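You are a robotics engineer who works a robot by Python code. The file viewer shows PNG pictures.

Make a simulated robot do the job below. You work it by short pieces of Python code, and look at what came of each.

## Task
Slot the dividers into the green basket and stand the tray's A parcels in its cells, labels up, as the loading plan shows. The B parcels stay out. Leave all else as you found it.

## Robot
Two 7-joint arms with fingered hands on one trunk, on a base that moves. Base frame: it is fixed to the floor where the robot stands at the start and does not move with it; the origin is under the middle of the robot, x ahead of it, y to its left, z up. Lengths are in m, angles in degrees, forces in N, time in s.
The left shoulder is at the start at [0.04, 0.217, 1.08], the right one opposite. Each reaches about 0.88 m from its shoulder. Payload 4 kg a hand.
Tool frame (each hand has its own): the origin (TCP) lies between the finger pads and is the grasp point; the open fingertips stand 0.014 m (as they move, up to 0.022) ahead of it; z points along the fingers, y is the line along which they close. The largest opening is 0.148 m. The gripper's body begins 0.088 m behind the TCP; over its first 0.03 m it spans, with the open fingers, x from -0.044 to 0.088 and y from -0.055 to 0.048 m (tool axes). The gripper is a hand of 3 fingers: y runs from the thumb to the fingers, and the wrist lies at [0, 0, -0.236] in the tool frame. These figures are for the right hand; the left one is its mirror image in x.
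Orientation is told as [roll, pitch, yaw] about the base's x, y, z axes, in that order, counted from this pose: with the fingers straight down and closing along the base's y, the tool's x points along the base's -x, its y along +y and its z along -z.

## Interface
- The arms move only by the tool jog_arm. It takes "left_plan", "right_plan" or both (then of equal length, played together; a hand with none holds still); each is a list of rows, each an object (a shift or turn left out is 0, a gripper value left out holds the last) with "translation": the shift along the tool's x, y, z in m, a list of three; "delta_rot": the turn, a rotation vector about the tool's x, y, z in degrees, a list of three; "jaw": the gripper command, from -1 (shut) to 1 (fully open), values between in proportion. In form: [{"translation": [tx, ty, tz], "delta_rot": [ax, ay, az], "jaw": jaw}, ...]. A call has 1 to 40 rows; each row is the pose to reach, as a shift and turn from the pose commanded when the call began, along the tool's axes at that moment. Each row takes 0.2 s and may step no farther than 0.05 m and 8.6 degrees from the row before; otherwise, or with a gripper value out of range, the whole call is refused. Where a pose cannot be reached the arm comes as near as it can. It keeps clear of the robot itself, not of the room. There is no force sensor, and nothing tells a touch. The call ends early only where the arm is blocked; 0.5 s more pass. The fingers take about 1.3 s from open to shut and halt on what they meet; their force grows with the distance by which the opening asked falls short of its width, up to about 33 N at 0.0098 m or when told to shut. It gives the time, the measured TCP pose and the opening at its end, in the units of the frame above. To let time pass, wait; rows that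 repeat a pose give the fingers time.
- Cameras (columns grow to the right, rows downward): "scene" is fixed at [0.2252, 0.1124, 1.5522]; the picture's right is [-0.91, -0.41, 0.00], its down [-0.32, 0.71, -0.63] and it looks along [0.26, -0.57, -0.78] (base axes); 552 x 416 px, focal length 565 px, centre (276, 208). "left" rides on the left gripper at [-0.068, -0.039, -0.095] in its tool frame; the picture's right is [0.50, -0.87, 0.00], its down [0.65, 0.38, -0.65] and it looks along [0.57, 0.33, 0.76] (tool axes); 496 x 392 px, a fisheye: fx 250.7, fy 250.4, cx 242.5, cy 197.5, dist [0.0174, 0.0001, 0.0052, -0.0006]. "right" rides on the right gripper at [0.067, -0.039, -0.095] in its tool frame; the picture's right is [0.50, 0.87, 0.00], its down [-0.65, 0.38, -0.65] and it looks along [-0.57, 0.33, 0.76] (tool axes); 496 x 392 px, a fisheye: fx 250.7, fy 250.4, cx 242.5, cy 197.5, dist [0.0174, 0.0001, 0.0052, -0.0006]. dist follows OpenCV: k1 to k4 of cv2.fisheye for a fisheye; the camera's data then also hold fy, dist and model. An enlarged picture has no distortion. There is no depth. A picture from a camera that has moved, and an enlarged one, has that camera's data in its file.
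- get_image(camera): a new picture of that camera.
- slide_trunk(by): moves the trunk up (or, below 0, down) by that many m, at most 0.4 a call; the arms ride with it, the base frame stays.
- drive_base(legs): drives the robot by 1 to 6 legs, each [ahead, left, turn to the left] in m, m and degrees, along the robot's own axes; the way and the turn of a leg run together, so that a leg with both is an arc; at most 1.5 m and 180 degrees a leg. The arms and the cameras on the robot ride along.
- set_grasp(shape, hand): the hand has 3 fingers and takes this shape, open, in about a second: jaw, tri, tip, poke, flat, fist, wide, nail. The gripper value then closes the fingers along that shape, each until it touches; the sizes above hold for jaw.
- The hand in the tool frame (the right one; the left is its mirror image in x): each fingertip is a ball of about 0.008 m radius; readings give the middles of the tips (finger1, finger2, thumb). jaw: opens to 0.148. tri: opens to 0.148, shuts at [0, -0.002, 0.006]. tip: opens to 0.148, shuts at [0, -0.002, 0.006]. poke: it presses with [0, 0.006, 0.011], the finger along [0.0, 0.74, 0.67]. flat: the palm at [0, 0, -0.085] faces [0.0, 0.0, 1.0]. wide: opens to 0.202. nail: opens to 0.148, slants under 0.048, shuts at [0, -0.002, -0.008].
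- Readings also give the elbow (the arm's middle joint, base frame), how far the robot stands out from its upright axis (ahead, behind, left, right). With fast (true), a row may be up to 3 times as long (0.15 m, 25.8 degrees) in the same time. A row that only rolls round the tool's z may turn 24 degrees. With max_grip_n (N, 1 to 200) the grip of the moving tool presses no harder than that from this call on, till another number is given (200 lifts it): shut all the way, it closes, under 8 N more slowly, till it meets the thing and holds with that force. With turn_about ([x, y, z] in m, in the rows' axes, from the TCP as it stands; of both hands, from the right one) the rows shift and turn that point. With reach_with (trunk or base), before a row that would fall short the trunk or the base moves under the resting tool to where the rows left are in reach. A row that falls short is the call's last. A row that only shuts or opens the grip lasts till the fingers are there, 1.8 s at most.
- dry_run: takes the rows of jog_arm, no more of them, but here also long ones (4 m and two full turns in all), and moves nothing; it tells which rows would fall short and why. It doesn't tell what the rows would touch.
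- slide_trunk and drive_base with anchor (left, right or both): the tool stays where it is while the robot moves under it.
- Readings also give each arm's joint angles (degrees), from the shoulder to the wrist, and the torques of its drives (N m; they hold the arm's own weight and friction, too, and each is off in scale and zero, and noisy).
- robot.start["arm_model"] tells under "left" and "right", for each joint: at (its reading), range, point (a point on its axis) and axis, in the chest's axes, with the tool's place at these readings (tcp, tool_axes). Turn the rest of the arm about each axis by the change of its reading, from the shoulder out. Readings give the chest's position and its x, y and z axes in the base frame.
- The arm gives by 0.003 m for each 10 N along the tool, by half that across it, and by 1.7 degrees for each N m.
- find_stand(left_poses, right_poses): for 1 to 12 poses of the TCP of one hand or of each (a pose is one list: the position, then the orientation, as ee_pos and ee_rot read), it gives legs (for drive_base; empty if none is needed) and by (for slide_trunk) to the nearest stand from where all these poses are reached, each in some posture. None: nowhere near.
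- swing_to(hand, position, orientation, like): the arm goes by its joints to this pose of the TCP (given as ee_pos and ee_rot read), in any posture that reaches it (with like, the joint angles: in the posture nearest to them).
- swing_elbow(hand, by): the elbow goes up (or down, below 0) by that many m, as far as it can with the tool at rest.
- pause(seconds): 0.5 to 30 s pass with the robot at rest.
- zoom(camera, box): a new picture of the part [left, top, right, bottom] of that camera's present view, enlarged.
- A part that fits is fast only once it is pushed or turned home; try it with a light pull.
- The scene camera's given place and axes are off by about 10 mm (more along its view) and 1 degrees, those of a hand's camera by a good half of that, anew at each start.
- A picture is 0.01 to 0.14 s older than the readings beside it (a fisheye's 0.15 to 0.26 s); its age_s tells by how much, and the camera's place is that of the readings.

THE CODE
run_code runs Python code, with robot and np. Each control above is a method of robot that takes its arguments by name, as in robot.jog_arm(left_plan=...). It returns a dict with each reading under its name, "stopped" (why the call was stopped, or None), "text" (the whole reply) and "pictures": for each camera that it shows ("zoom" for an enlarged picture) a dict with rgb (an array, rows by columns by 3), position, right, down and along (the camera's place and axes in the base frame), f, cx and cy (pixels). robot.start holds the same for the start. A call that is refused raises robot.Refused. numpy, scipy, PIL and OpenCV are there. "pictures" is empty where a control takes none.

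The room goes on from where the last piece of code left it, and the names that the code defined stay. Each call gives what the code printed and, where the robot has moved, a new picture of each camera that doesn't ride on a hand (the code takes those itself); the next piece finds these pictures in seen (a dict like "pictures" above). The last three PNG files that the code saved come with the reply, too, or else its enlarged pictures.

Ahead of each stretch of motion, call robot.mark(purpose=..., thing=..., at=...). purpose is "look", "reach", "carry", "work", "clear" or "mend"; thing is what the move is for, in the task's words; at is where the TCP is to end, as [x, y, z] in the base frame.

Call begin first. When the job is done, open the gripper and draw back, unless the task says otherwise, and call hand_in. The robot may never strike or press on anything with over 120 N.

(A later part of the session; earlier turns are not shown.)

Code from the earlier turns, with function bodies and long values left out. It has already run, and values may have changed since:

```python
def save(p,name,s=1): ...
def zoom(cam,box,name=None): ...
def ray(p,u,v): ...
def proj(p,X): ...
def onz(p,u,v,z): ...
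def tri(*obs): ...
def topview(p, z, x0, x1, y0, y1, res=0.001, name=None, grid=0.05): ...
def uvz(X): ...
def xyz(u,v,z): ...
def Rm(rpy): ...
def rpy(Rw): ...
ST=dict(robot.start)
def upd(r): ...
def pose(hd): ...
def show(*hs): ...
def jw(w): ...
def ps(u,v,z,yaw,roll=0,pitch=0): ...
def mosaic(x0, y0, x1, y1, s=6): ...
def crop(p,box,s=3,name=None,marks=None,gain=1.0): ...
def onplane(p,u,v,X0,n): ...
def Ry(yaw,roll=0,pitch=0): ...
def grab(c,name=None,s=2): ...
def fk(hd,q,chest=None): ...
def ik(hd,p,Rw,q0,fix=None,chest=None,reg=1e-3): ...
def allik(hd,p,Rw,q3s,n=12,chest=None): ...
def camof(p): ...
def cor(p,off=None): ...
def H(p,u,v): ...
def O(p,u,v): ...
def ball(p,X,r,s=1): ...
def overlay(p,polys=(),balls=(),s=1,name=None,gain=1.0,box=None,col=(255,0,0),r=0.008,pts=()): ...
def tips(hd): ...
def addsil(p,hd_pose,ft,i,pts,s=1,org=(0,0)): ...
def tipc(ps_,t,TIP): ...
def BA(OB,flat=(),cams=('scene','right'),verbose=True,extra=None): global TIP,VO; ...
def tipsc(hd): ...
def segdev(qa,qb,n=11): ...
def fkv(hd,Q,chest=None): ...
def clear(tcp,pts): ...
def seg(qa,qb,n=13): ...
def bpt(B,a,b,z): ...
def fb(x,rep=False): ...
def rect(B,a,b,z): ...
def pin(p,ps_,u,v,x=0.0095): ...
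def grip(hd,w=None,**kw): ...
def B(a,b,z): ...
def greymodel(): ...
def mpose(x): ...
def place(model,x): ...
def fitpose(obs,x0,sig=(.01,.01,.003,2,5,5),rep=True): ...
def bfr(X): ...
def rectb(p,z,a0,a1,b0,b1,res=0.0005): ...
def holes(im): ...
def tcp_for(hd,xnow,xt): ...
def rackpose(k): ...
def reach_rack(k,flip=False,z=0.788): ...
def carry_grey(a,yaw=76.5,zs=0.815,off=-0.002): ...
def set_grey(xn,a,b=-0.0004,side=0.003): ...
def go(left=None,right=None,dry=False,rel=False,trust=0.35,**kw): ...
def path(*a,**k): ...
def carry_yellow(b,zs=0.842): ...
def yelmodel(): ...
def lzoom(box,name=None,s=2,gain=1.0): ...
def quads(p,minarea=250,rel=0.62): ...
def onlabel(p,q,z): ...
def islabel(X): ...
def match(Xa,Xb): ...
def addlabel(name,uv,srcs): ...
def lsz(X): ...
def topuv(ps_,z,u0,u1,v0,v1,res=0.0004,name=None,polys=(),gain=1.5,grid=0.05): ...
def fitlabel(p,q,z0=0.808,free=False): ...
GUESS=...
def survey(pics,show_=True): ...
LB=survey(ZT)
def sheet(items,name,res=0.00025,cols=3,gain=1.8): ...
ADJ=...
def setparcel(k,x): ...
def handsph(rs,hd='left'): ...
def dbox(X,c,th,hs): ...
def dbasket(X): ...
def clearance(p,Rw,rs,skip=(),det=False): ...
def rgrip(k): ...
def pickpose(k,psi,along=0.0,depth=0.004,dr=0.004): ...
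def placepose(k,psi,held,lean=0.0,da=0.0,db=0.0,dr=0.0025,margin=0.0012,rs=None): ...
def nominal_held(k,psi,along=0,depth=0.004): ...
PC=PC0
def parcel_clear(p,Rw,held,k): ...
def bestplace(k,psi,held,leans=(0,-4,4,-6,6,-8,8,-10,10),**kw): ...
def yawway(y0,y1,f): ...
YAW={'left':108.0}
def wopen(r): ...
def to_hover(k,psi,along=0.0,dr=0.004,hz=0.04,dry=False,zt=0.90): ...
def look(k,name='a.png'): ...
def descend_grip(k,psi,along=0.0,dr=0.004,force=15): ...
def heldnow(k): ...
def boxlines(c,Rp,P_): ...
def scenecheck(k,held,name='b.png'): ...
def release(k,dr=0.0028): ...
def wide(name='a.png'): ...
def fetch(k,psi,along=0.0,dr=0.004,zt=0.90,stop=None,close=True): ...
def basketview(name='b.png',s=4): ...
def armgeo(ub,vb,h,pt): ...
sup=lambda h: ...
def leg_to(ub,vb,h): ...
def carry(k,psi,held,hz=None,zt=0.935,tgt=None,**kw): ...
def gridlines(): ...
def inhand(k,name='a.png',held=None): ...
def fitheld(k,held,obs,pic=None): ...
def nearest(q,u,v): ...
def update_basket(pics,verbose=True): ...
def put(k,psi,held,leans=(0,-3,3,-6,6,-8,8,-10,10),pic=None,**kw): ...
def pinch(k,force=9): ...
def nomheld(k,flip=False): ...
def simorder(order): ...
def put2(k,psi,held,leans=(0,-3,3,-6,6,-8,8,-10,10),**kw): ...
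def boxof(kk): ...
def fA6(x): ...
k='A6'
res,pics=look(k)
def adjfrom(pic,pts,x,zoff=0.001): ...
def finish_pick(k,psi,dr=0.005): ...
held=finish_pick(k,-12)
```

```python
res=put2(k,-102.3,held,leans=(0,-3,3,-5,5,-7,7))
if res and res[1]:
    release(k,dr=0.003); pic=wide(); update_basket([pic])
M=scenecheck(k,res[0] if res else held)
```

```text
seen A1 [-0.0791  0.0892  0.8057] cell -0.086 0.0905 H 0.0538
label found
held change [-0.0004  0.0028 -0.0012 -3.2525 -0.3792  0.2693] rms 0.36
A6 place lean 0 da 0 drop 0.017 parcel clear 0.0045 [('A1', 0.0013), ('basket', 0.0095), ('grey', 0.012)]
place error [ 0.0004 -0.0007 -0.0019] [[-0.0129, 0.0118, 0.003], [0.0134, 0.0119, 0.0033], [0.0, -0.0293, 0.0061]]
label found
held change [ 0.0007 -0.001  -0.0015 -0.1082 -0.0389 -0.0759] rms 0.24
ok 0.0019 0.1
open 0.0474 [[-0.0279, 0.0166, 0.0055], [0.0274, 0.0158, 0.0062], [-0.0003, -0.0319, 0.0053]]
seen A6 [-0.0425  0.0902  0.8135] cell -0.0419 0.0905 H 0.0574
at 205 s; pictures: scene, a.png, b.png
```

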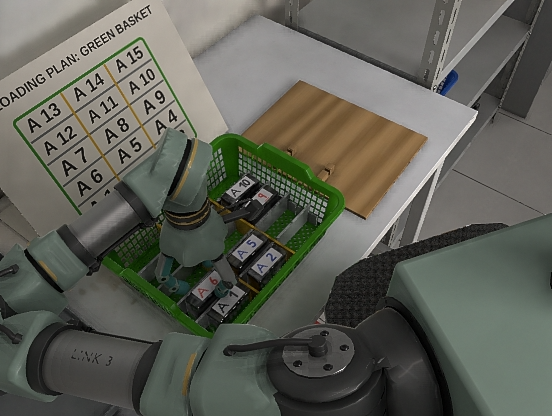

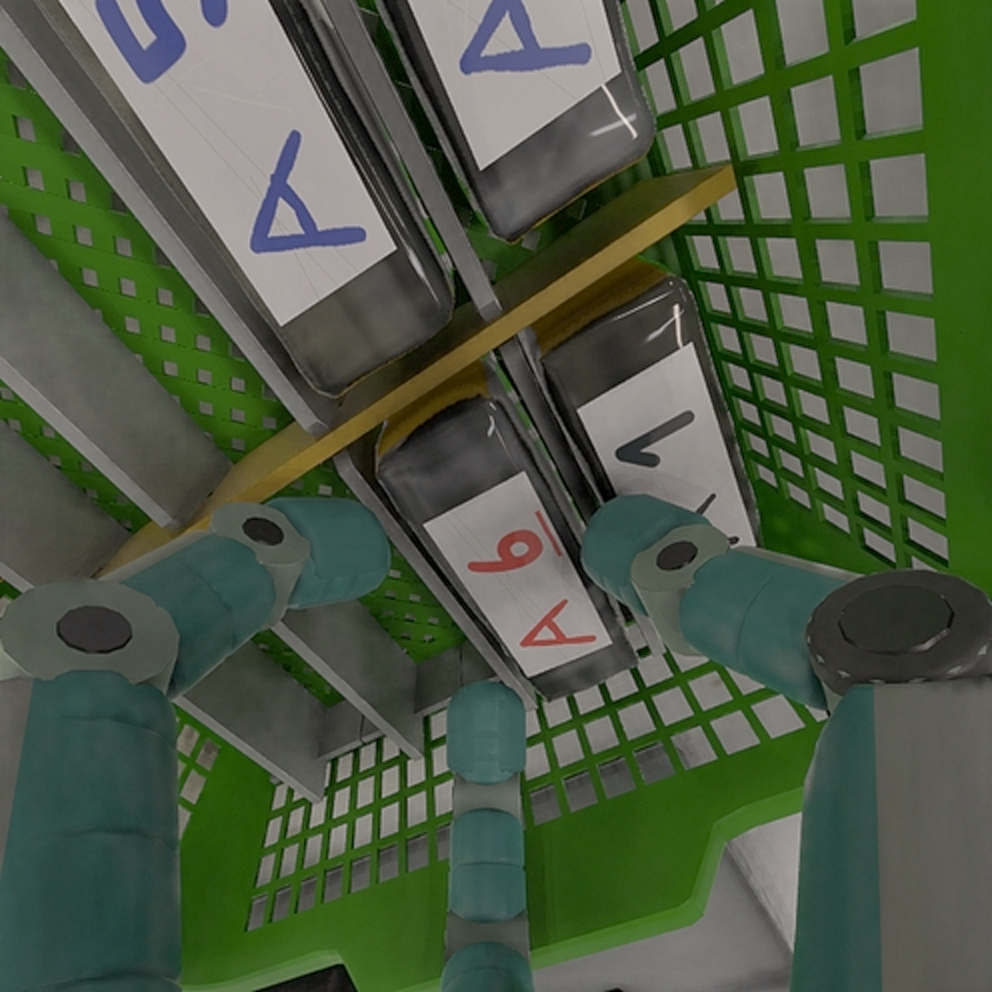

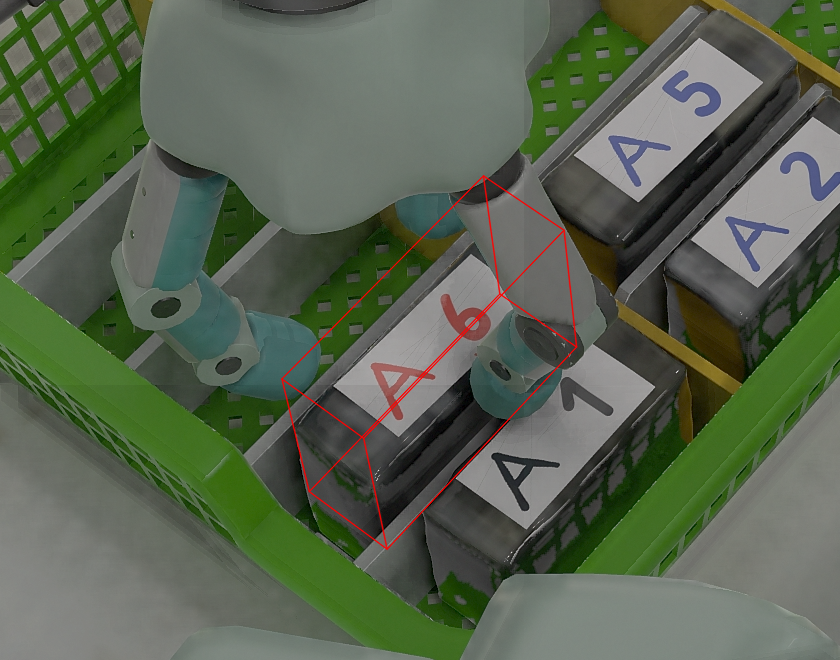

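```python
def pickopts(kk,psis,alongs=(0,-0.004,0.004),drs=(0.003,0.004)):
    for psi in psis:
        for al in alongs:
            for dr in drs:
                p,Rw,y,r=pickpose(kk,psi,al,dr=dr); print(kk,round(y),al,dr,clearance(p,Rw,r,(kk,),True))
pickopts('A3',(-12,168)); pickopts('A4',(-32,148),alongs=(0,))
```

```text
A3 -11 0 0.003 [('A12', 0.0025), ('A4', 0.0027), ('A13', 0.027)]
A3 -11 0 0.004 [('A12', 0.0019), ('A4', 0.0032), ('A13', 0.0267)]
A3 -11 -0.004 0.003 [('A4', -0.0007), ('A12', 0.0024), ('A13', 0.0302)]
A3 -11 -0.004 0.004 [('A4', -0.0003), ('A12', 0.0018), ('A13', 0.0299)]
A3 -11 0.004 0.003 [('A12', 0.0026), ('A4', 0.0064), ('A13', 0.0236)]
A3 -11 0.004 0.004 [('A12', 0.0019), ('A4', 0.007), ('A13', 0.0233)]
A3 169 0 0.003 [('A4', -0.0006), ('A12', 0.004), ('A13', 0.0252)]
A3 169 0 0.004 [('A4', -0.0012), ('A12', 0.0034), ('A13', 0.0247)]
A3 169 -0.004 0.003 [('A4', 0.0007), ('A12', 0.0039), ('A13', 0.0288)]
A3 169 -0.004 0.004 [('A4', 0.0001), ('A12', 0.0033), ('A13', 0.0284)]
A3 169 0.004 0.003 [('A4', -0.0018), ('A12', 0.0041), ('A13', 0.0216)]
A3 169 0.004 0.004 [('A4', -0.0024), ('A12', 0.0035), ('A13', 0.0211)]
A4 -31 0 0.003 [('A11', -0.0029), ('A3', 0.0054), ('B7', 0.021)]
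A4 -31 0 0.004 [('A11', -0.0037), ('A3', 0.0047), ('B7', 0.0203)]
A4 149 0 0.003 [('A3', -0.0038), ('A11', 0.0058), ('A13', 0.0437)]
A4 149 0 0.004 [('A3', -0.0046), ('A11', 0.0051), ('A13', 0.0433)]
at 205 s; pictures: none, as the robot has not moved
```

```python
k='A3'; fetch(k,-12,along=0.002,dr=0.003,stop=0.026); res,pics=look(k)
```

```text
A3 pick clearance [('A12', 0.0025), ('A4', 0.0045), ('A13', 0.0253)]
every row is in reach
left xyz [0.8361, 0.0055, 0.8367] uvz [0.8157 0.1835 0.8367] rot [0.2, -0.1, -11.1] w 0.0488 q [64.9, 76.3, -56.8, 64.5, -138.5, 117.2, -109.7] elbow [0.5397 0.2465 1.0544]
t 210.0 stopped None base [0.0825, -0.1722, -44.5] chest [0.0809, -0.1775, 1.0851]
pick error uvz [ 0.0025 -0.0005  0.0259]
A3 [0.8112 0.1766 0.8144] -10.2 0.34 2 [0.8144 0.8148]
A15 [0.7943 0.0749 0.8084] -13.5 0.28 1 [0.8084]
A13 [0.9151 0.1766 0.8102] -6.8 0.24 1 [0.8102]
label moved by [ 0.0002  0.0014 -0.0004] -0.2068916841338908
at 210 s; pictures: scene, a.png
```

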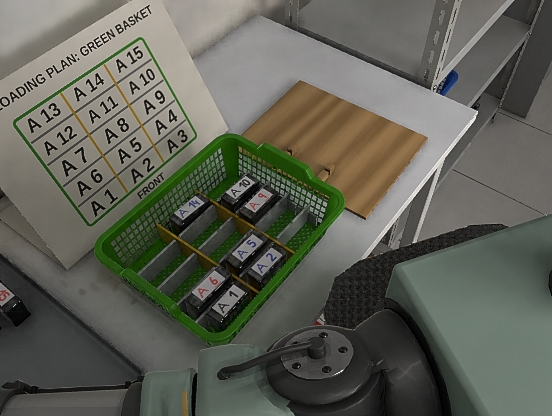

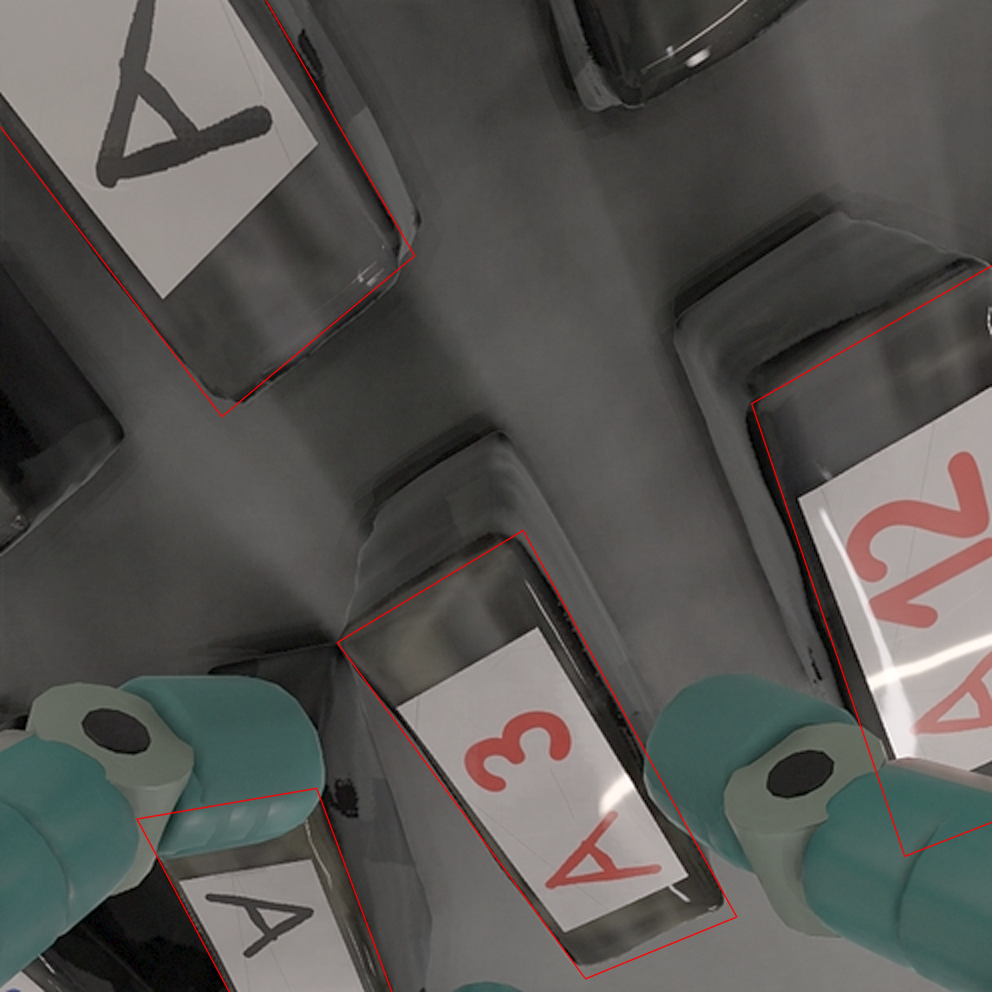

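```python
for kk in('A3','A12','A4','A15','A13'): PC[kk]['c']=PC[kk]['c']+xyz(0,0.0008,0)
def finish_pick(k,psi,dr=0.005,along=0.0,depth=0.004):
    p,Rw,y,r=pickpose(k,psi,along,depth,dr=dr); print('clearance',clearance(p,Rw,r,(k,),True))
    go(left=[(p+[0,0,0.018],Rw,None,0.008),(p,None,None,0.010)]); YAW['left']=y; e=pose('left')[0]-p; print('pick error',uvz(e))
    return pinch(k) if np.linalg.norm(e)<0.004 else None
held=finish_pick(k,-12,dr=0.003,along=0.002)
if held is not None and 0.033<ST['left_gripper_width']<0.046:
    picA=[lzoom([90,20,400,300]),lzoom([60,170,330,330])]
    tgt=carry(k,-102.3,held)
    pic=lzoom([110,30,380,290]); h2=fitheld(k,held,[],pic); inhand(k,'a.png',h2); M=scenecheck(k,h2)
else: wide()
```

```text
clearance [('A12', 0.0025), ('A4', 0.0045), ('A13', 0.0253)]
pick error [0.0012 0.0009 0.0004]
width 0.042 [[-0.0219, 0.0131, 0.0054], [0.0215, 0.0141, 0.0043], [-0.0002, -0.0312, 0.0051]]
held [ 0.0031 -0.0095 -0.0038] from tips y -0.0094 gap 0.0286
A3 place lean 8 da 0 drop 0.0 parcel clear 0.004 [('basket', 0.0016), ('grey', 0.0028), ('yellow', 0.0084)]
every row is in reach
left xyz [0.4483, -0.4159, 0.867] uvz [ 0.5266 -0.3109  0.867 ] rot [-8.0, 0.0, -102.6] w 0.0382 q [77.9, 28.3, -71.2, 108.6, -134.9, 128.6, -114.4] elbow [ 0.625  -0.0412  1.0313]
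t 217.6 stopped None base [0.0825, -0.1722, -44.5] chest [0.0814, -0.1803, 1.0913]
[[-0.0144, 0.0118, 0.0034], [0.0147, 0.0118, 0.003], [-0.0002, -0.0312, 0.0051]]
label found
held change [-0.0007  0.0021  0.0009 -4.1405 -0.6592  0.7172] rms 0.32
at 218 s; pictures: scene, a.png, b.png
```

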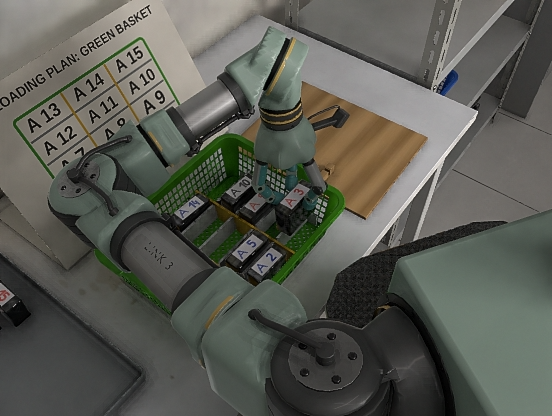

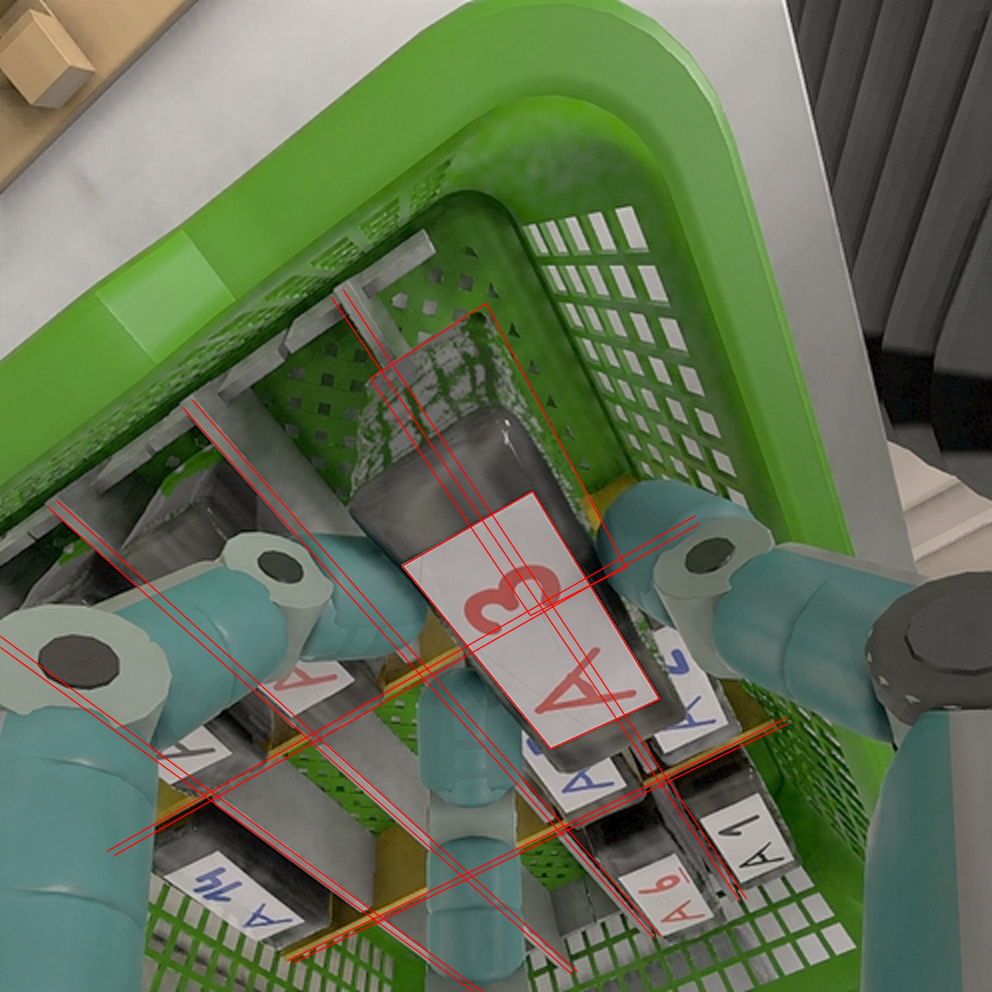

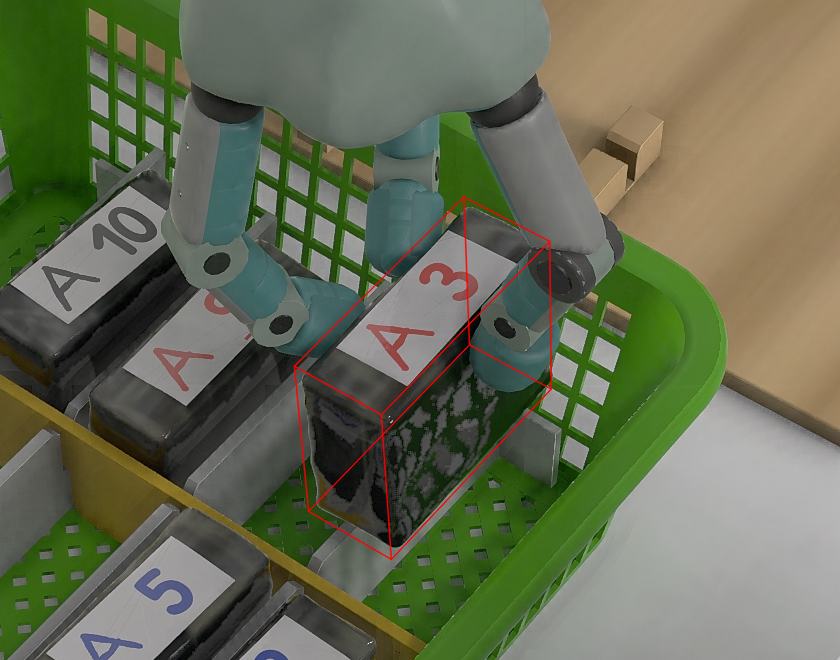

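```python
res=put2(k,-102.3,held,leans=(0,3,5,7,8))
if res and res[1]:
    release(k,dr=0.003); pic=wide(); update_basket([pic])
M=scenecheck(k,res[0] if res else held)
overlay(picA[1],s=2,name='c.png',gain=2.0,polys=boxof('A4')+boxof('A11'))
```

```text
seen A6 [-0.0418  0.0892  0.8139] cell -0.0419 0.0905 H 0.0574
seen A14 [ 0.0887 -0.0075  0.8046] cell 0.088 0 H 0.0523
label found
held change [-0.0007  0.0021  0.001  -4.2445 -0.6357  0.7105] rms 0.33
A3 place lean 8 da 0 drop 0.001 parcel clear 0.004 [('grey', 0.0017), ('basket', 0.0019), ('yellow', 0.0081)]
place error [ 0.0017  0.0004 -0.0001] [[-0.0144, 0.0118, 0.0034], [0.0147, 0.0118, 0.003], [-0.0002, -0.0312, 0.0051]]
label found
held change [-0.0003 -0.0018  0.0001  0.0174 -0.1004  0.2083] rms 0.2
ok 0.0018 0.2
open 0.0481 [[-0.0267, 0.016, 0.0056], [0.0271, 0.0163, 0.0062], [0.0005, -0.0333, 0.0062]]
seen A1 [-0.0789  0.0879  0.8066] cell -0.086 0.0905 H 0.0538
seen A2 [-0.0819  0.0006  0.8042] cell -0.086 0 H 0.0533
seen A3 [-0.0847 -0.0932  0.8126] cell -0.086 -0.0905 H 0.0608
at 221 s; pictures: scene, a.png, b.png, c.png
```

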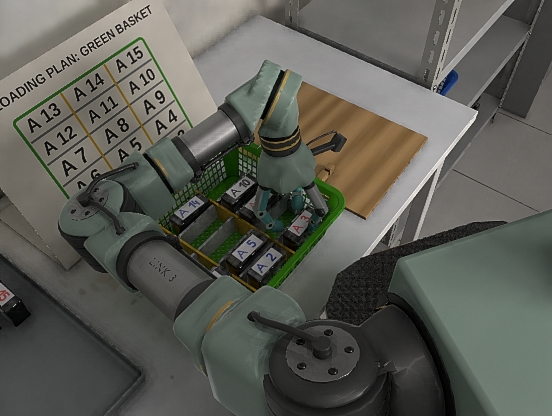

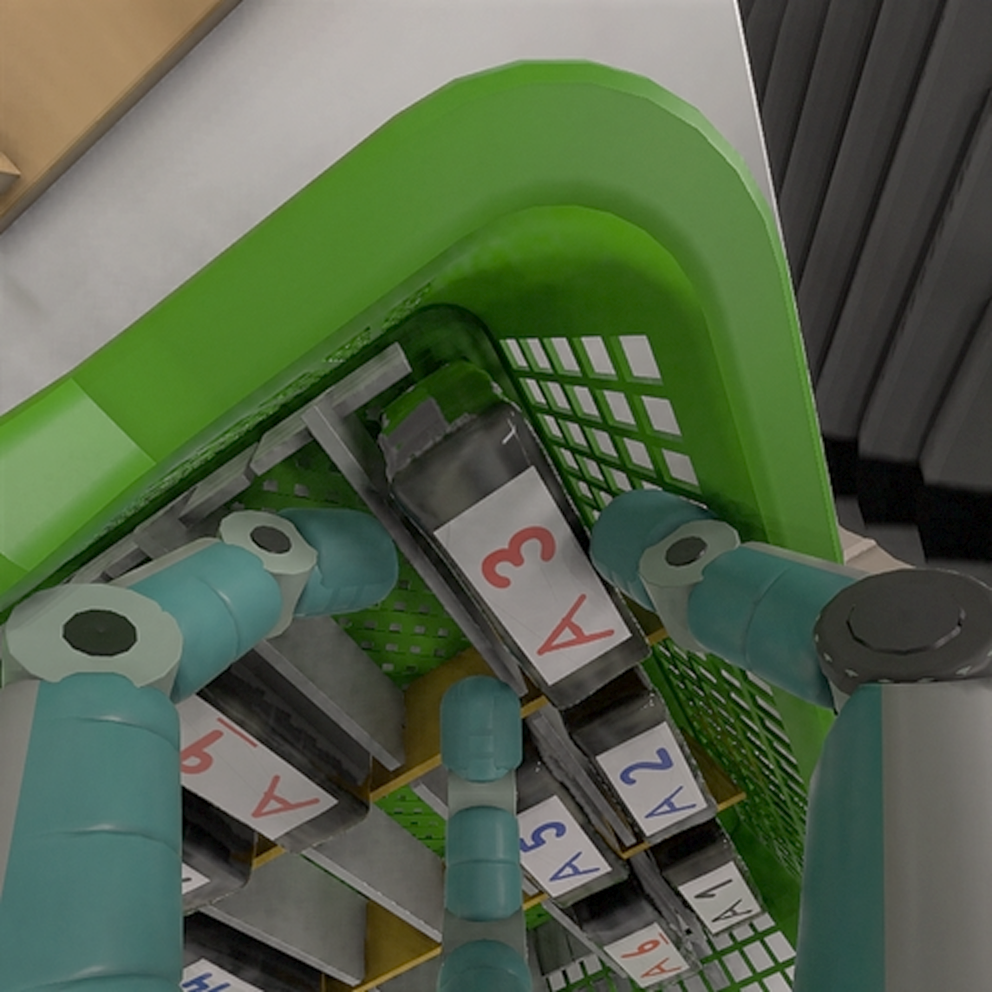

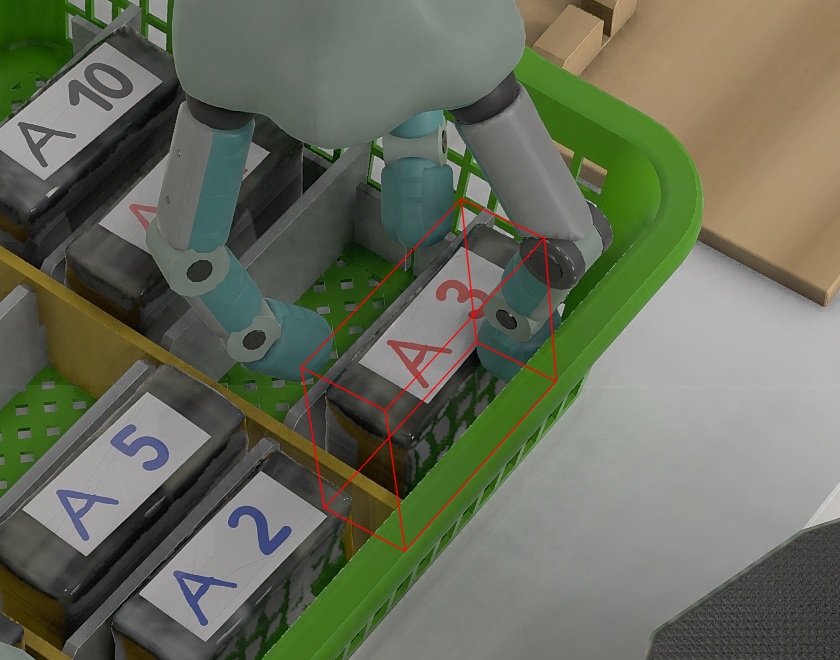

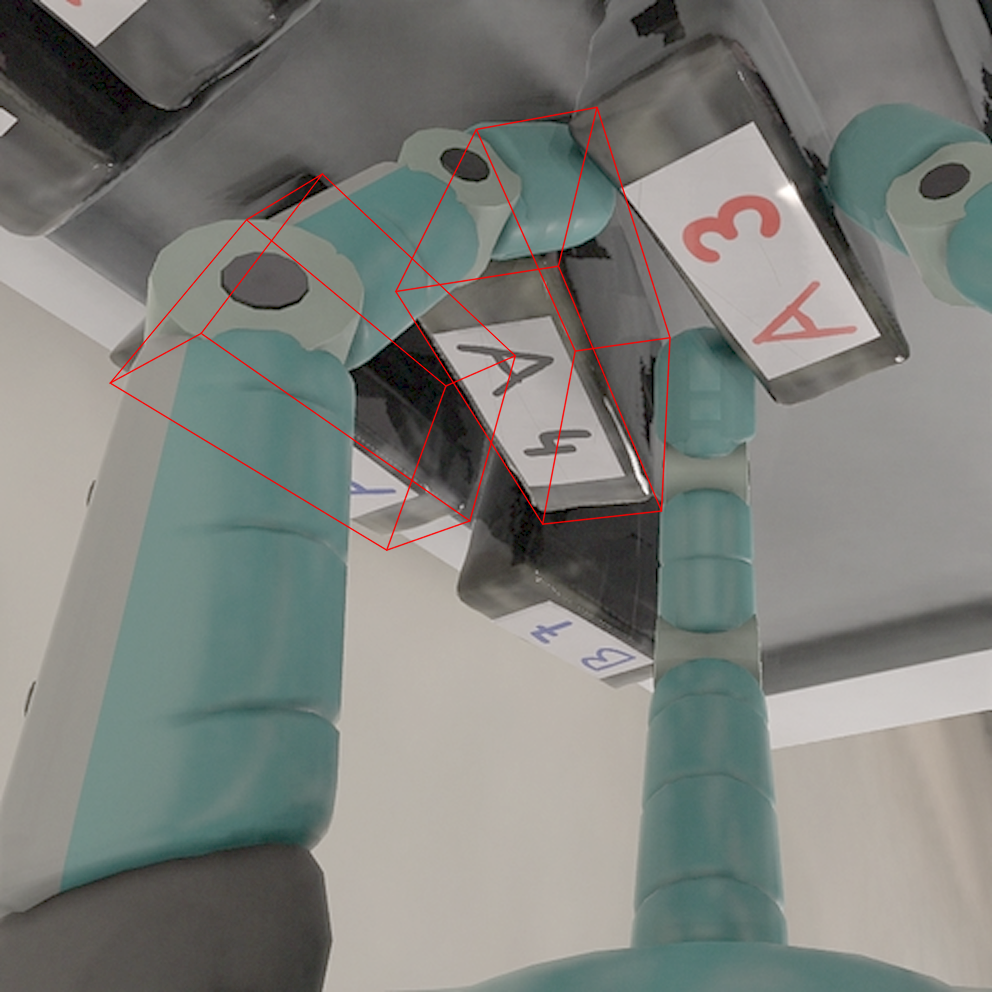

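```python
PC['A11']['c']=xyz(0.812,0.291,0.810); GUESS['A11']=np.array([0.812,0.291])
pickopts('A11',(-12,),alongs=(0,0.004),drs=(0.004,))
k='A11'; fetch(k,-12,dr=0.004,stop=0.028)
if abs(YAW['left']+12)<5: res,pics=look(k)
```

```text
A11 -12 0 0.004 [('A4', 0.0037), ('B7', 0.0249), ('A7', 0.0326)]
A11 -12 0.004 0.004 [('A4', 0.005), ('B7', 0.0285), ('A7', 0.0304)]
A11 pick clearance [('A4', 0.0037), ('B7', 0.0249), ('A7', 0.0326)]
every row is in reach
left xyz [0.8567, 0.1217, 0.8358] uvz [0.8111 0.3014 0.8358] rot [-0.1, 0.0, -12.1] w 0.0493 q [68.3, 79.0, -61.8, 44.0, -134.0, 111.8, -130.0] elbow [0.5334 0.2545 1.0682]
t 226.0 stopped None base [0.0825, -0.1722, -44.5] chest [0.0815, -0.1776, 1.0901]
pick error uvz [-0.0009  0.0017  0.0298]
B7 [0.7077 0.2926 0.8139] -8.4 0.07 1 [0.8139]
A11 [0.8111 0.2926 0.8101] -13.4 0.39 1 [0.8101]
at 226 s; pictures: scene, a.png
```

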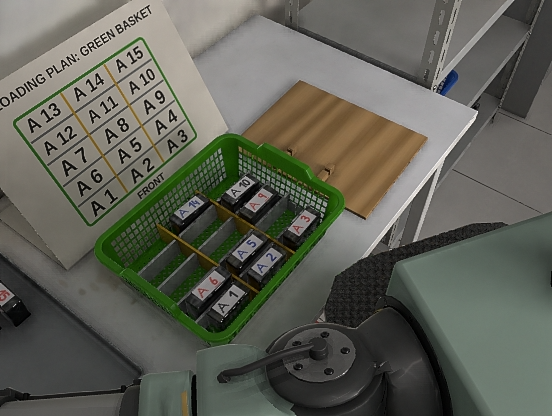

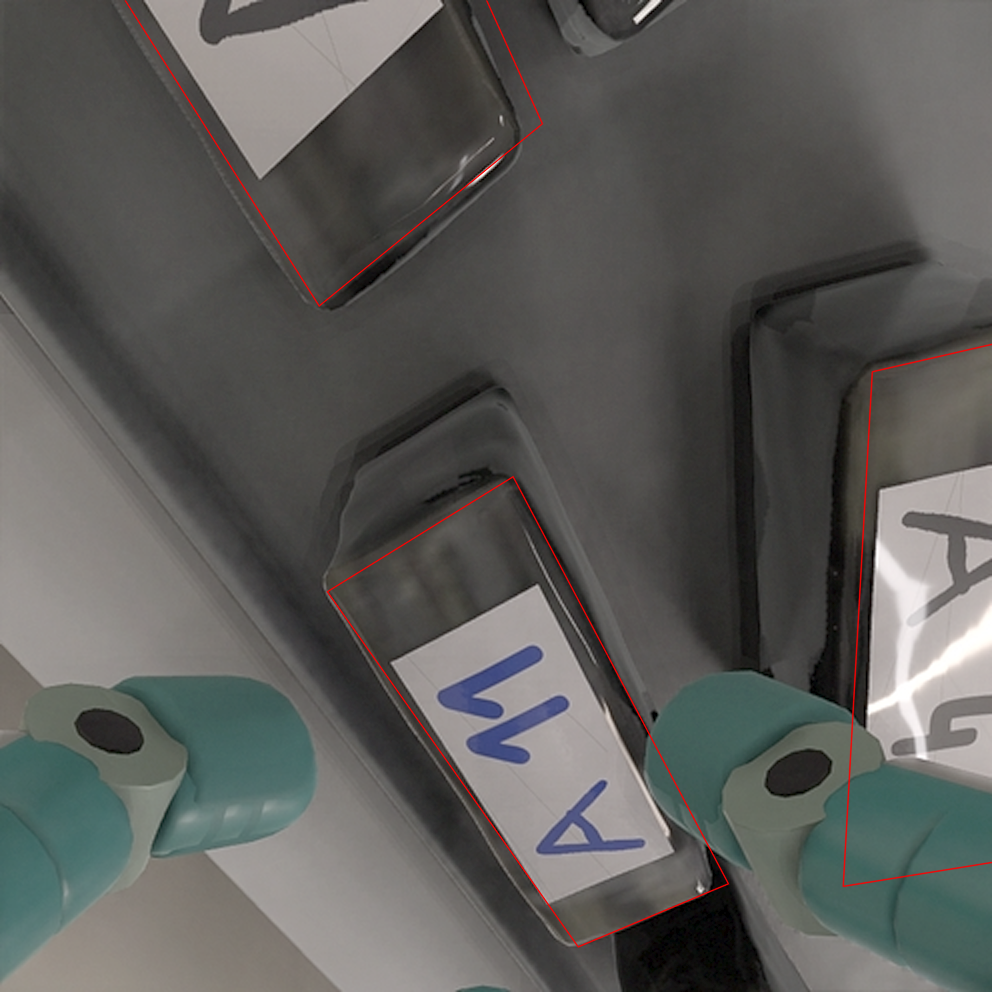

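```python
cs=adjfrom(pics[0],np.array([[325,585],[508,481],[712,890],[572,945]])/2,res['A11'][0]); print(cs)
cm=cs.mean(0); ang=np.degrees(np.arctan2((cs[0,1]+cs[1,1]-cs[2,1]-cs[3,1]),(cs[0,0]+cs[1,0]-cs[2,0]-cs[3,0]))); print(cm,ang)
ADJ['A11']=(float(cm[0]),float(cm[1]),float(ang),0.075,0.028); setparcel('A11',res['A11'][0]); LB['A11']=res['A11']
PC['A4']['c']=PC['A4']['c']+xyz(0,0.0012,0)
pickopts('A11',(-12,),alongs=(0,0.002),drs=(0.004,))
held=finish_pick(k,-12,dr=0.004,along=0.002)
if held is not None and 0.033<ST['left_gripper_width']<0.046:
    picA=[lzoom([90,20,400,300]),lzoom([200,60,460,300])]
    tgt=carry(k,-102.3,held)
    pic=lzoom([110,30,380,290]); h2=fitheld(k,held,[],pic); inhand(k,'a.png',h2); M=scenecheck(k,h2)
else: wide()
```

```text
[[ 0.0384  0.0131]
 [ 0.0379 -0.014 ]
 [-0.0364 -0.0133]
 [-0.0361  0.0128]]
[ 0.0009 -0.0004] -0.13586612196085562
A11 -13 0 0.004 [('A4', 0.0036), ('B7', 0.026), ('A7', 0.0327)]
A11 -13 0.002 0.004 [('A4', 0.0042), ('B7', 0.0277), ('A7', 0.0315)]
clearance [('A4', 0.0042), ('B7', 0.0277), ('A7', 0.0315)]
pick error [ 0.0002 -0.0001 -0.0006]
width 0.0435 [[-0.0238, 0.015, 0.005], [0.0218, 0.0139, 0.0054], [-0.0004, -0.031, 0.006]]
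held [ 0.0021 -0.0087 -0.0046] from tips y -0.0088 gap 0.0293
A11 place lean -6 da -0.0015 drop 0.007 parcel clear 0.003 [('A14', 0.0012), ('grey', 0.0047), ('yellow', 0.0127)]
every row is in reach
left xyz [0.5694, -0.3471, 0.8679] uvz [ 0.6303 -0.2178  0.8679] rot [5.8, 0.1, -102.1] w 0.0404 q [83.9, 45.4, -79.2, 114.3, -139.4, 122.2, -122.1] elbow [0.6268 0.0608 1.0641]
t 233.6 stopped None base [0.0825, -0.1722, -44.5] chest [0.0796, -0.1781, 1.0919]
[[-0.0166, 0.0134, 0.0034], [0.0165, 0.0127, 0.0036], [-0.0004, -0.031, 0.006]]
label found
held change [-0.0024  0.0023  0.0012 -2.5692  0.0811 -0.0757] rms 0.34
at 234 s; pictures: scene, a.png, b.png
```

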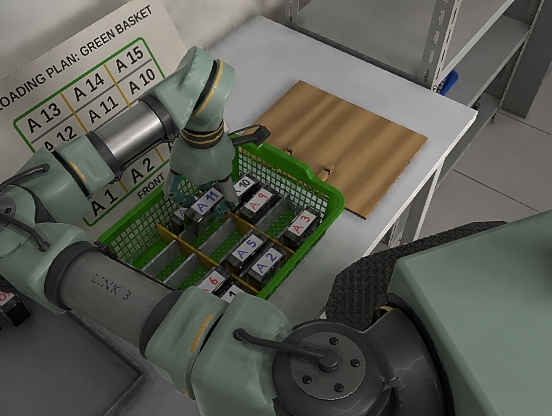

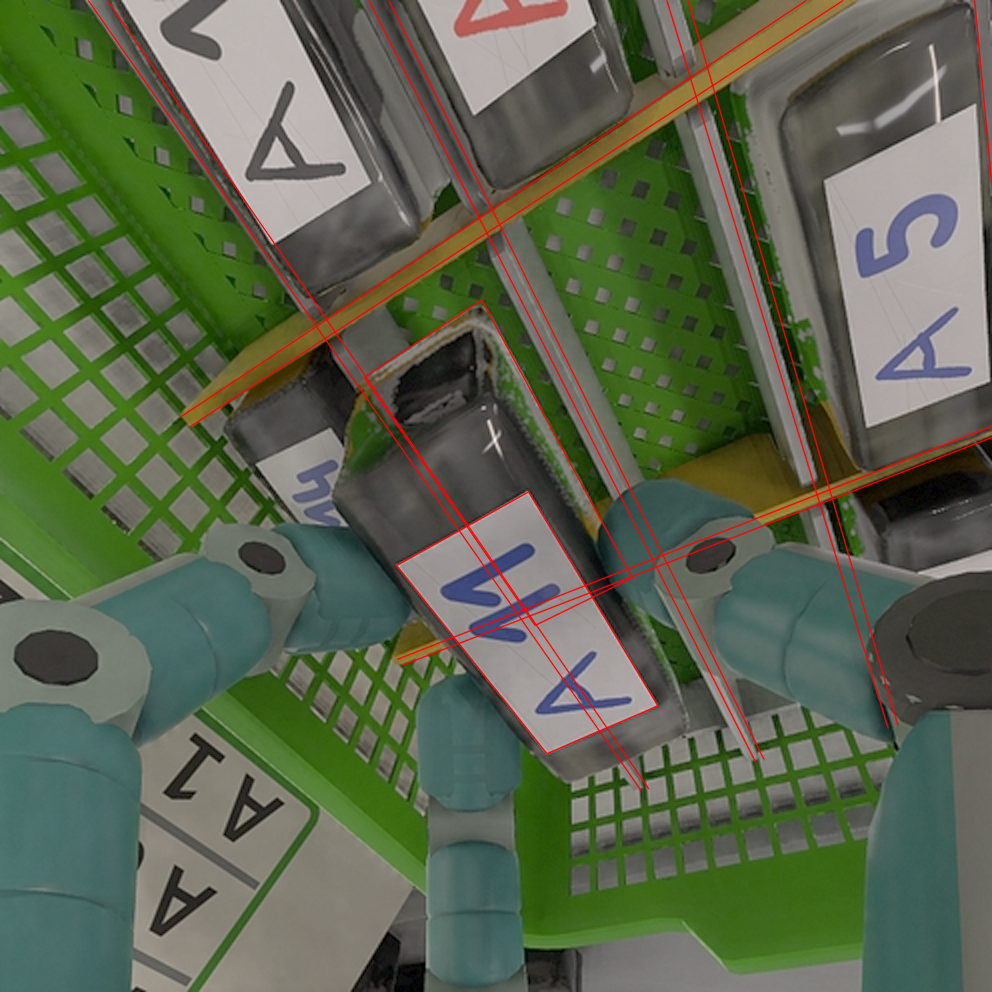

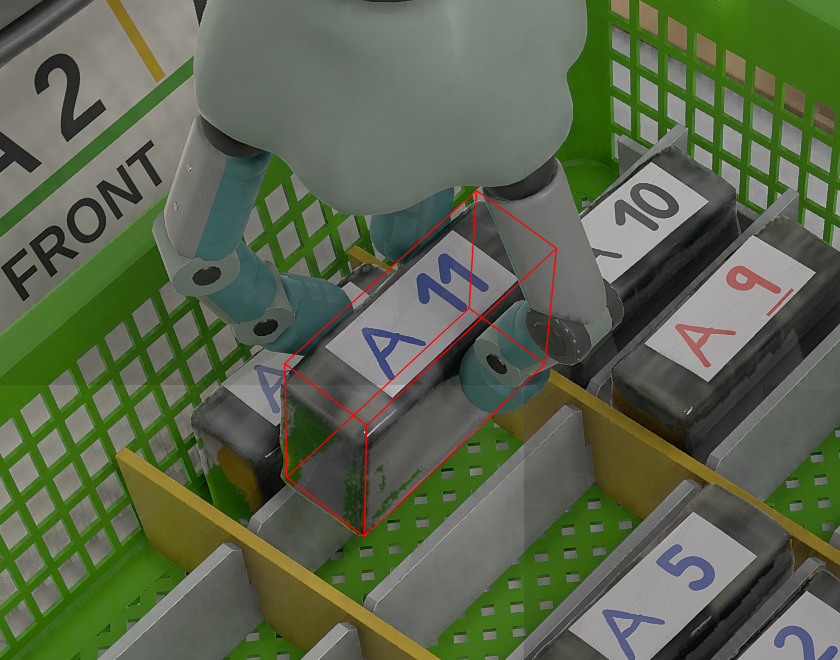

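```python
res=put2(k,-102.3,held,leans=(0,-3,-5,-6,-7,-8))
if res and res[1]:
    release(k,dr=0.0032); pic=wide(); update_basket([pic])
M=scenecheck(k,res[0] if res else held)
pickopts('A4',(-32,),alongs=(0,),drs=(0.004,))
```

```text
label found
held change [-0.0024  0.0023  0.0013 -2.6557  0.0823 -0.0602] rms 0.35
A11 place lean -7 da 0 drop 0.0015 parcel clear 0.0036 [('A14', 0.0014), ('grey', 0.0029), ('yellow', 0.0101)]
place error [ 0.0006 -0.001  -0.0006] [[-0.0166, 0.0134, 0.0034], [0.0165, 0.0127, 0.0036], [-0.0004, -0.031, 0.006]]
label found
held change [ 0.0014 -0.001  -0.0004 -0.3644  0.0748  0.159 ] rms 0.17
ok 0.0018 0.4
open 0.0474 [[-0.0201, 0.0148, 0.0031], [0.0191, 0.0157, 0.0036], [0.0, -0.0343, 0.0058]]
A4 -31 0 0.004 [('B7', 0.0198), ('A7', 0.0262), ('B12', 0.0295)]
at 236 s; pictures: scene, a.png, b.png
```

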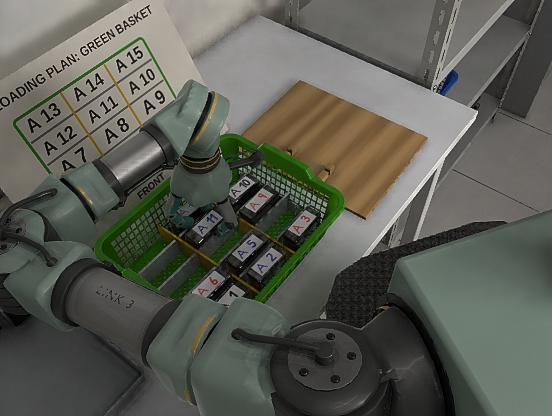

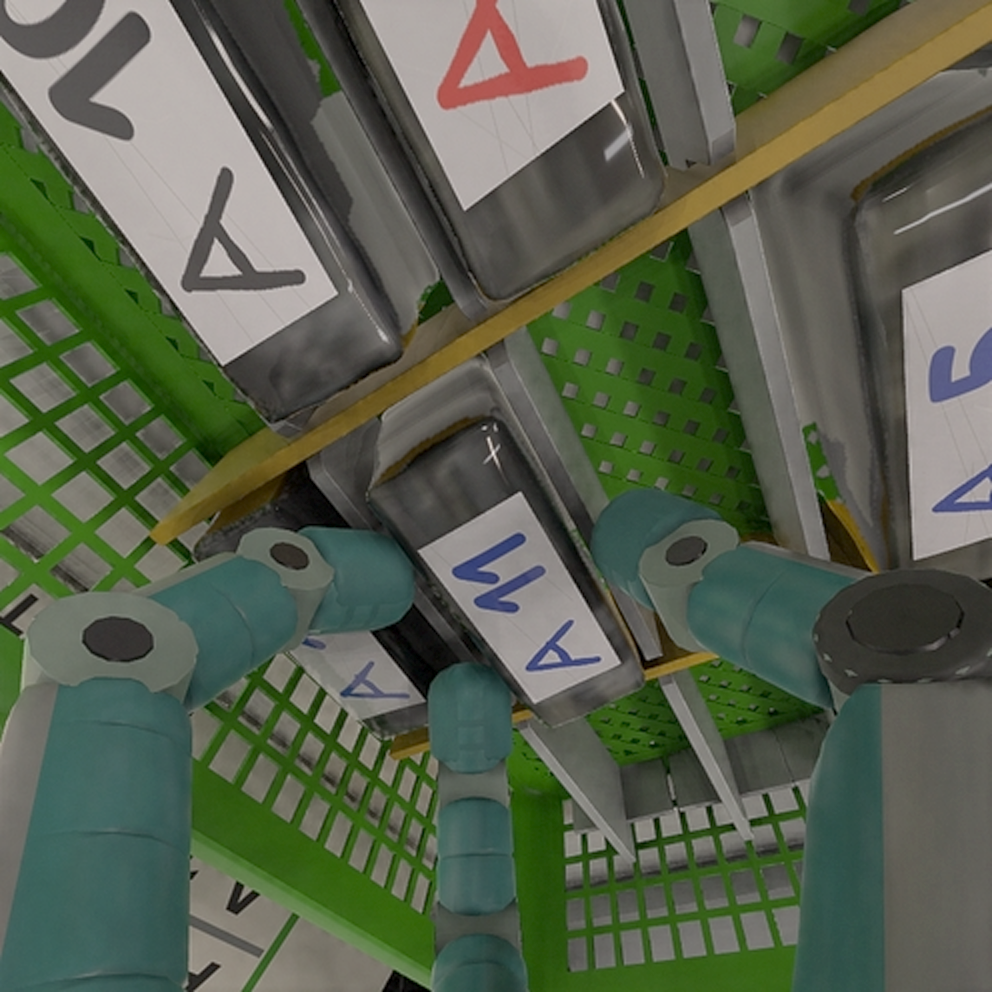

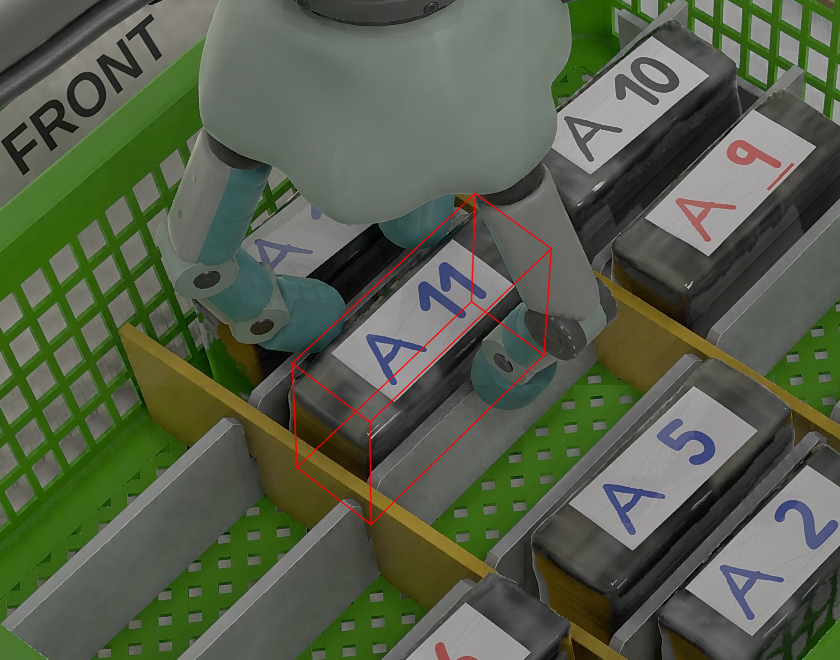

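```python
k='A4'; held=fetch(k,-32,dr=0.005)
if held is not None and 0.033<ST['left_gripper_width']<0.047:
    picA=[lzoom([90,20,400,300]),lzoom([60,0,430,200])]
    tgt=carry(k,77.7,held)
    pic=lzoom([110,30,380,290]); h2=fitheld(k,held,[],pic); inhand(k,'a.png',h2); M=scenecheck(k,h2)
else: res,pics=look(k)
```

```text
A4 pick clearance [('B7', 0.0191), ('A7', 0.0253), ('B12', 0.0287)]
every row is in reach
left xyz [0.8336, 0.068, 0.8086] uvz [0.8    0.244  0.8086] rot [0.0, -0.1, -30.6] w 0.0539 q [67.8, 82.0, -72.8, 60.8, -121.6, 101.3, -128.9] elbow [0.5186 0.2674 1.0726]
t 241.1 stopped None base [0.0825, -0.1722, -44.5] chest [0.082, -0.1777, 1.0935]
pick error uvz [-0.001  -0.0006  0.0005]
width 0.0427 [[-0.022, 0.0135, 0.0065], [0.0268, 0.0155, 0.0064], [0.0001, -0.032, 0.0063]]
held [-0.0007 -0.0085 -0.0036] from tips y -0.0093 gap 0.0304
A4 place lean 0 da 0 drop 0.022 parcel clear 0.004 [('A3', 0.0015), ('A9', 0.0074), ('basket', 0.0186)]
every row is in reach
left xyz [0.4606, -0.4154, 0.8724] uvz [ 0.5385 -0.3077  0.8724] rot [-0.1, -0.1, 77.5] w 0.039 q [80.4, 28.1, -73.4, 112.5, -141.6, 131.6, 66.9] elbow [ 0.6244 -0.0473  1.0434]
t 247.7 stopped None base [0.0825, -0.1722, -44.5] chest [0.0798, -0.1795, 1.0903]
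[[-0.0157, 0.012, 0.0036], [0.0159, 0.0125, 0.0031], [0.0007, -0.0315, 0.0065]]
label found
held change [ 0.0008 -0.0015 -0.0008 -2.43    0.1665  0.1873] rms 0.22
at 248 s; pictures: scene, a.png, b.png
```

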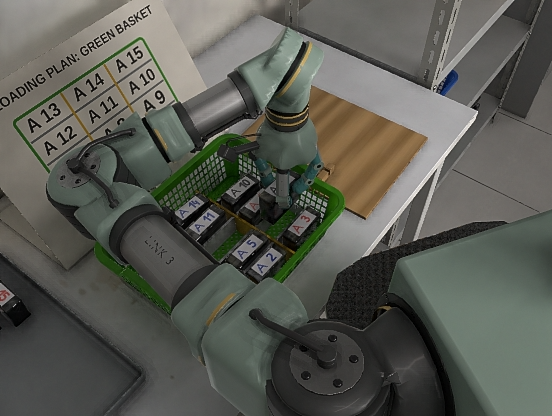

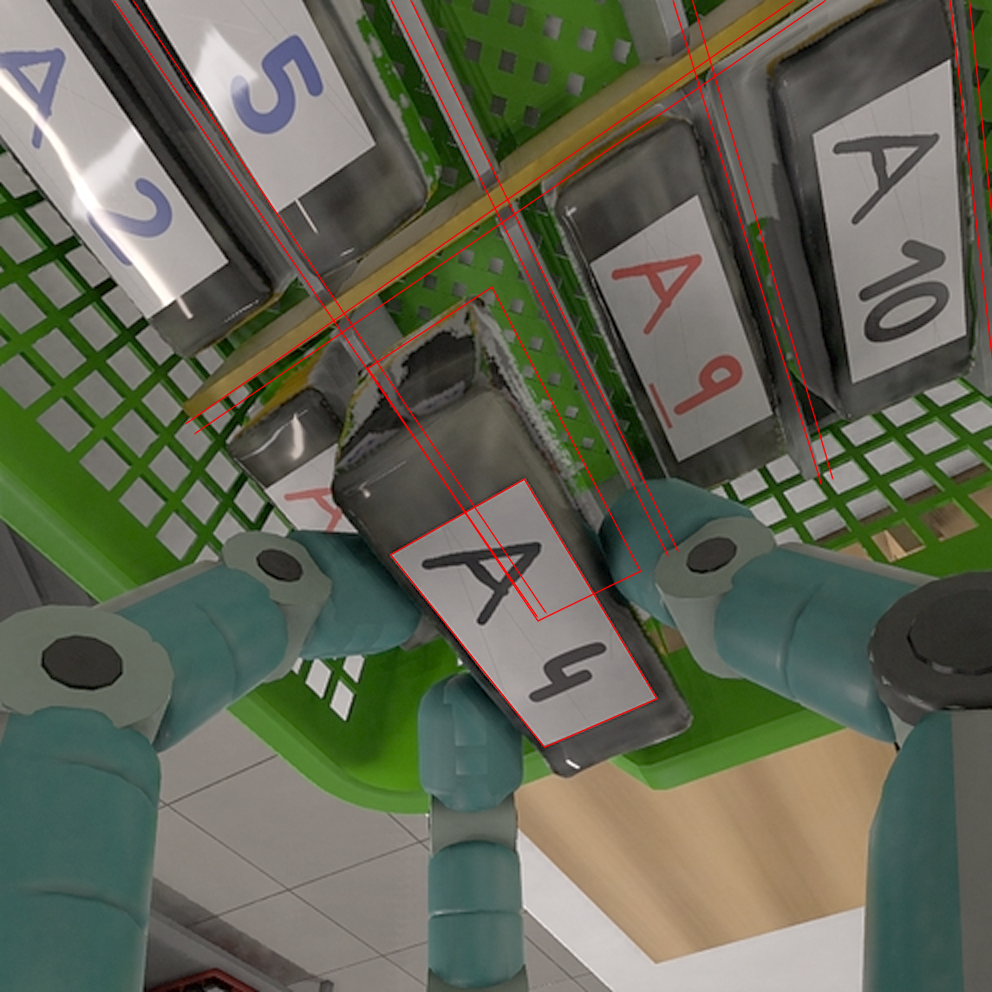

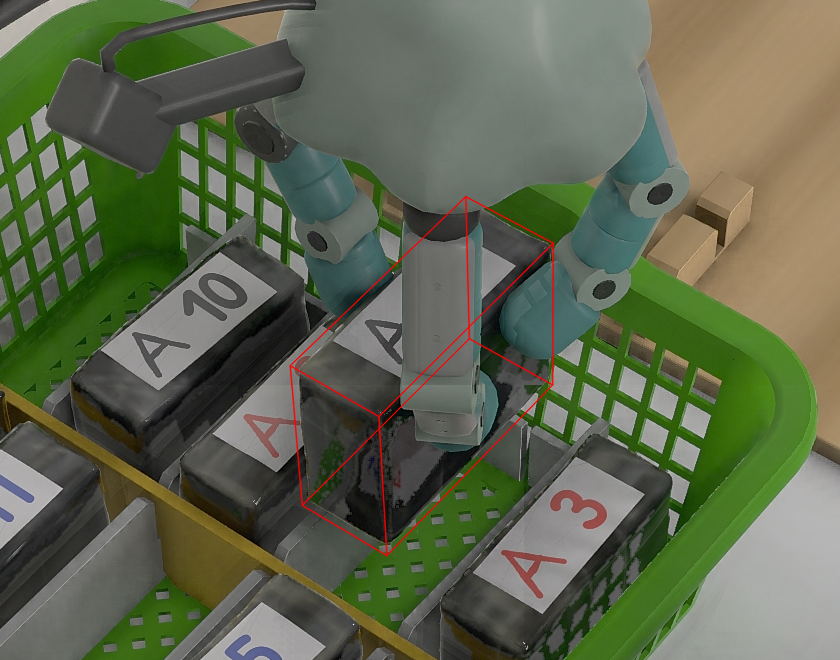

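```python
res=put2(k,77.7,held,leans=(0,-2,2,-4,4,5))
if res and res[1]:
    release(k,dr=0.003); pic=wide(); update_basket([pic])
M=scenecheck(k,res[0] if res else held)
```

```text
seen A10 [ 0.0434 -0.0889  0.8108] cell 0.0442 -0.0905 H 0.0583
label found
held change [ 0.0008 -0.0015 -0.0008 -2.3232  0.1447  0.1936] rms 0.23
A4 place lean 0 da 0 drop 0.024 parcel clear 0.004 [('A3', 0.0014), ('A9', 0.0098), ('A5', 0.0187)]
place error [-0.001   0.0006 -0.0003] [[-0.0147, 0.0126, 0.004], [0.0159, 0.0125, 0.0031], [0.0007, -0.0315, 0.0065]]
label found
held change [ 0.     -0.0002  0.0009 -2.8267  0.4631 -0.5108] rms 0.87
ok 0.0009 2.9
open 0.0495 [[-0.0272, 0.0174, 0.0056], [0.0268, 0.0163, 0.0047], [-0.0008, -0.0344, 0.0065]]
seen A10 [ 0.0422 -0.0891  0.8107] cell 0.0442 -0.0905 H 0.0583
at 250 s; pictures: scene, a.png, b.png
```

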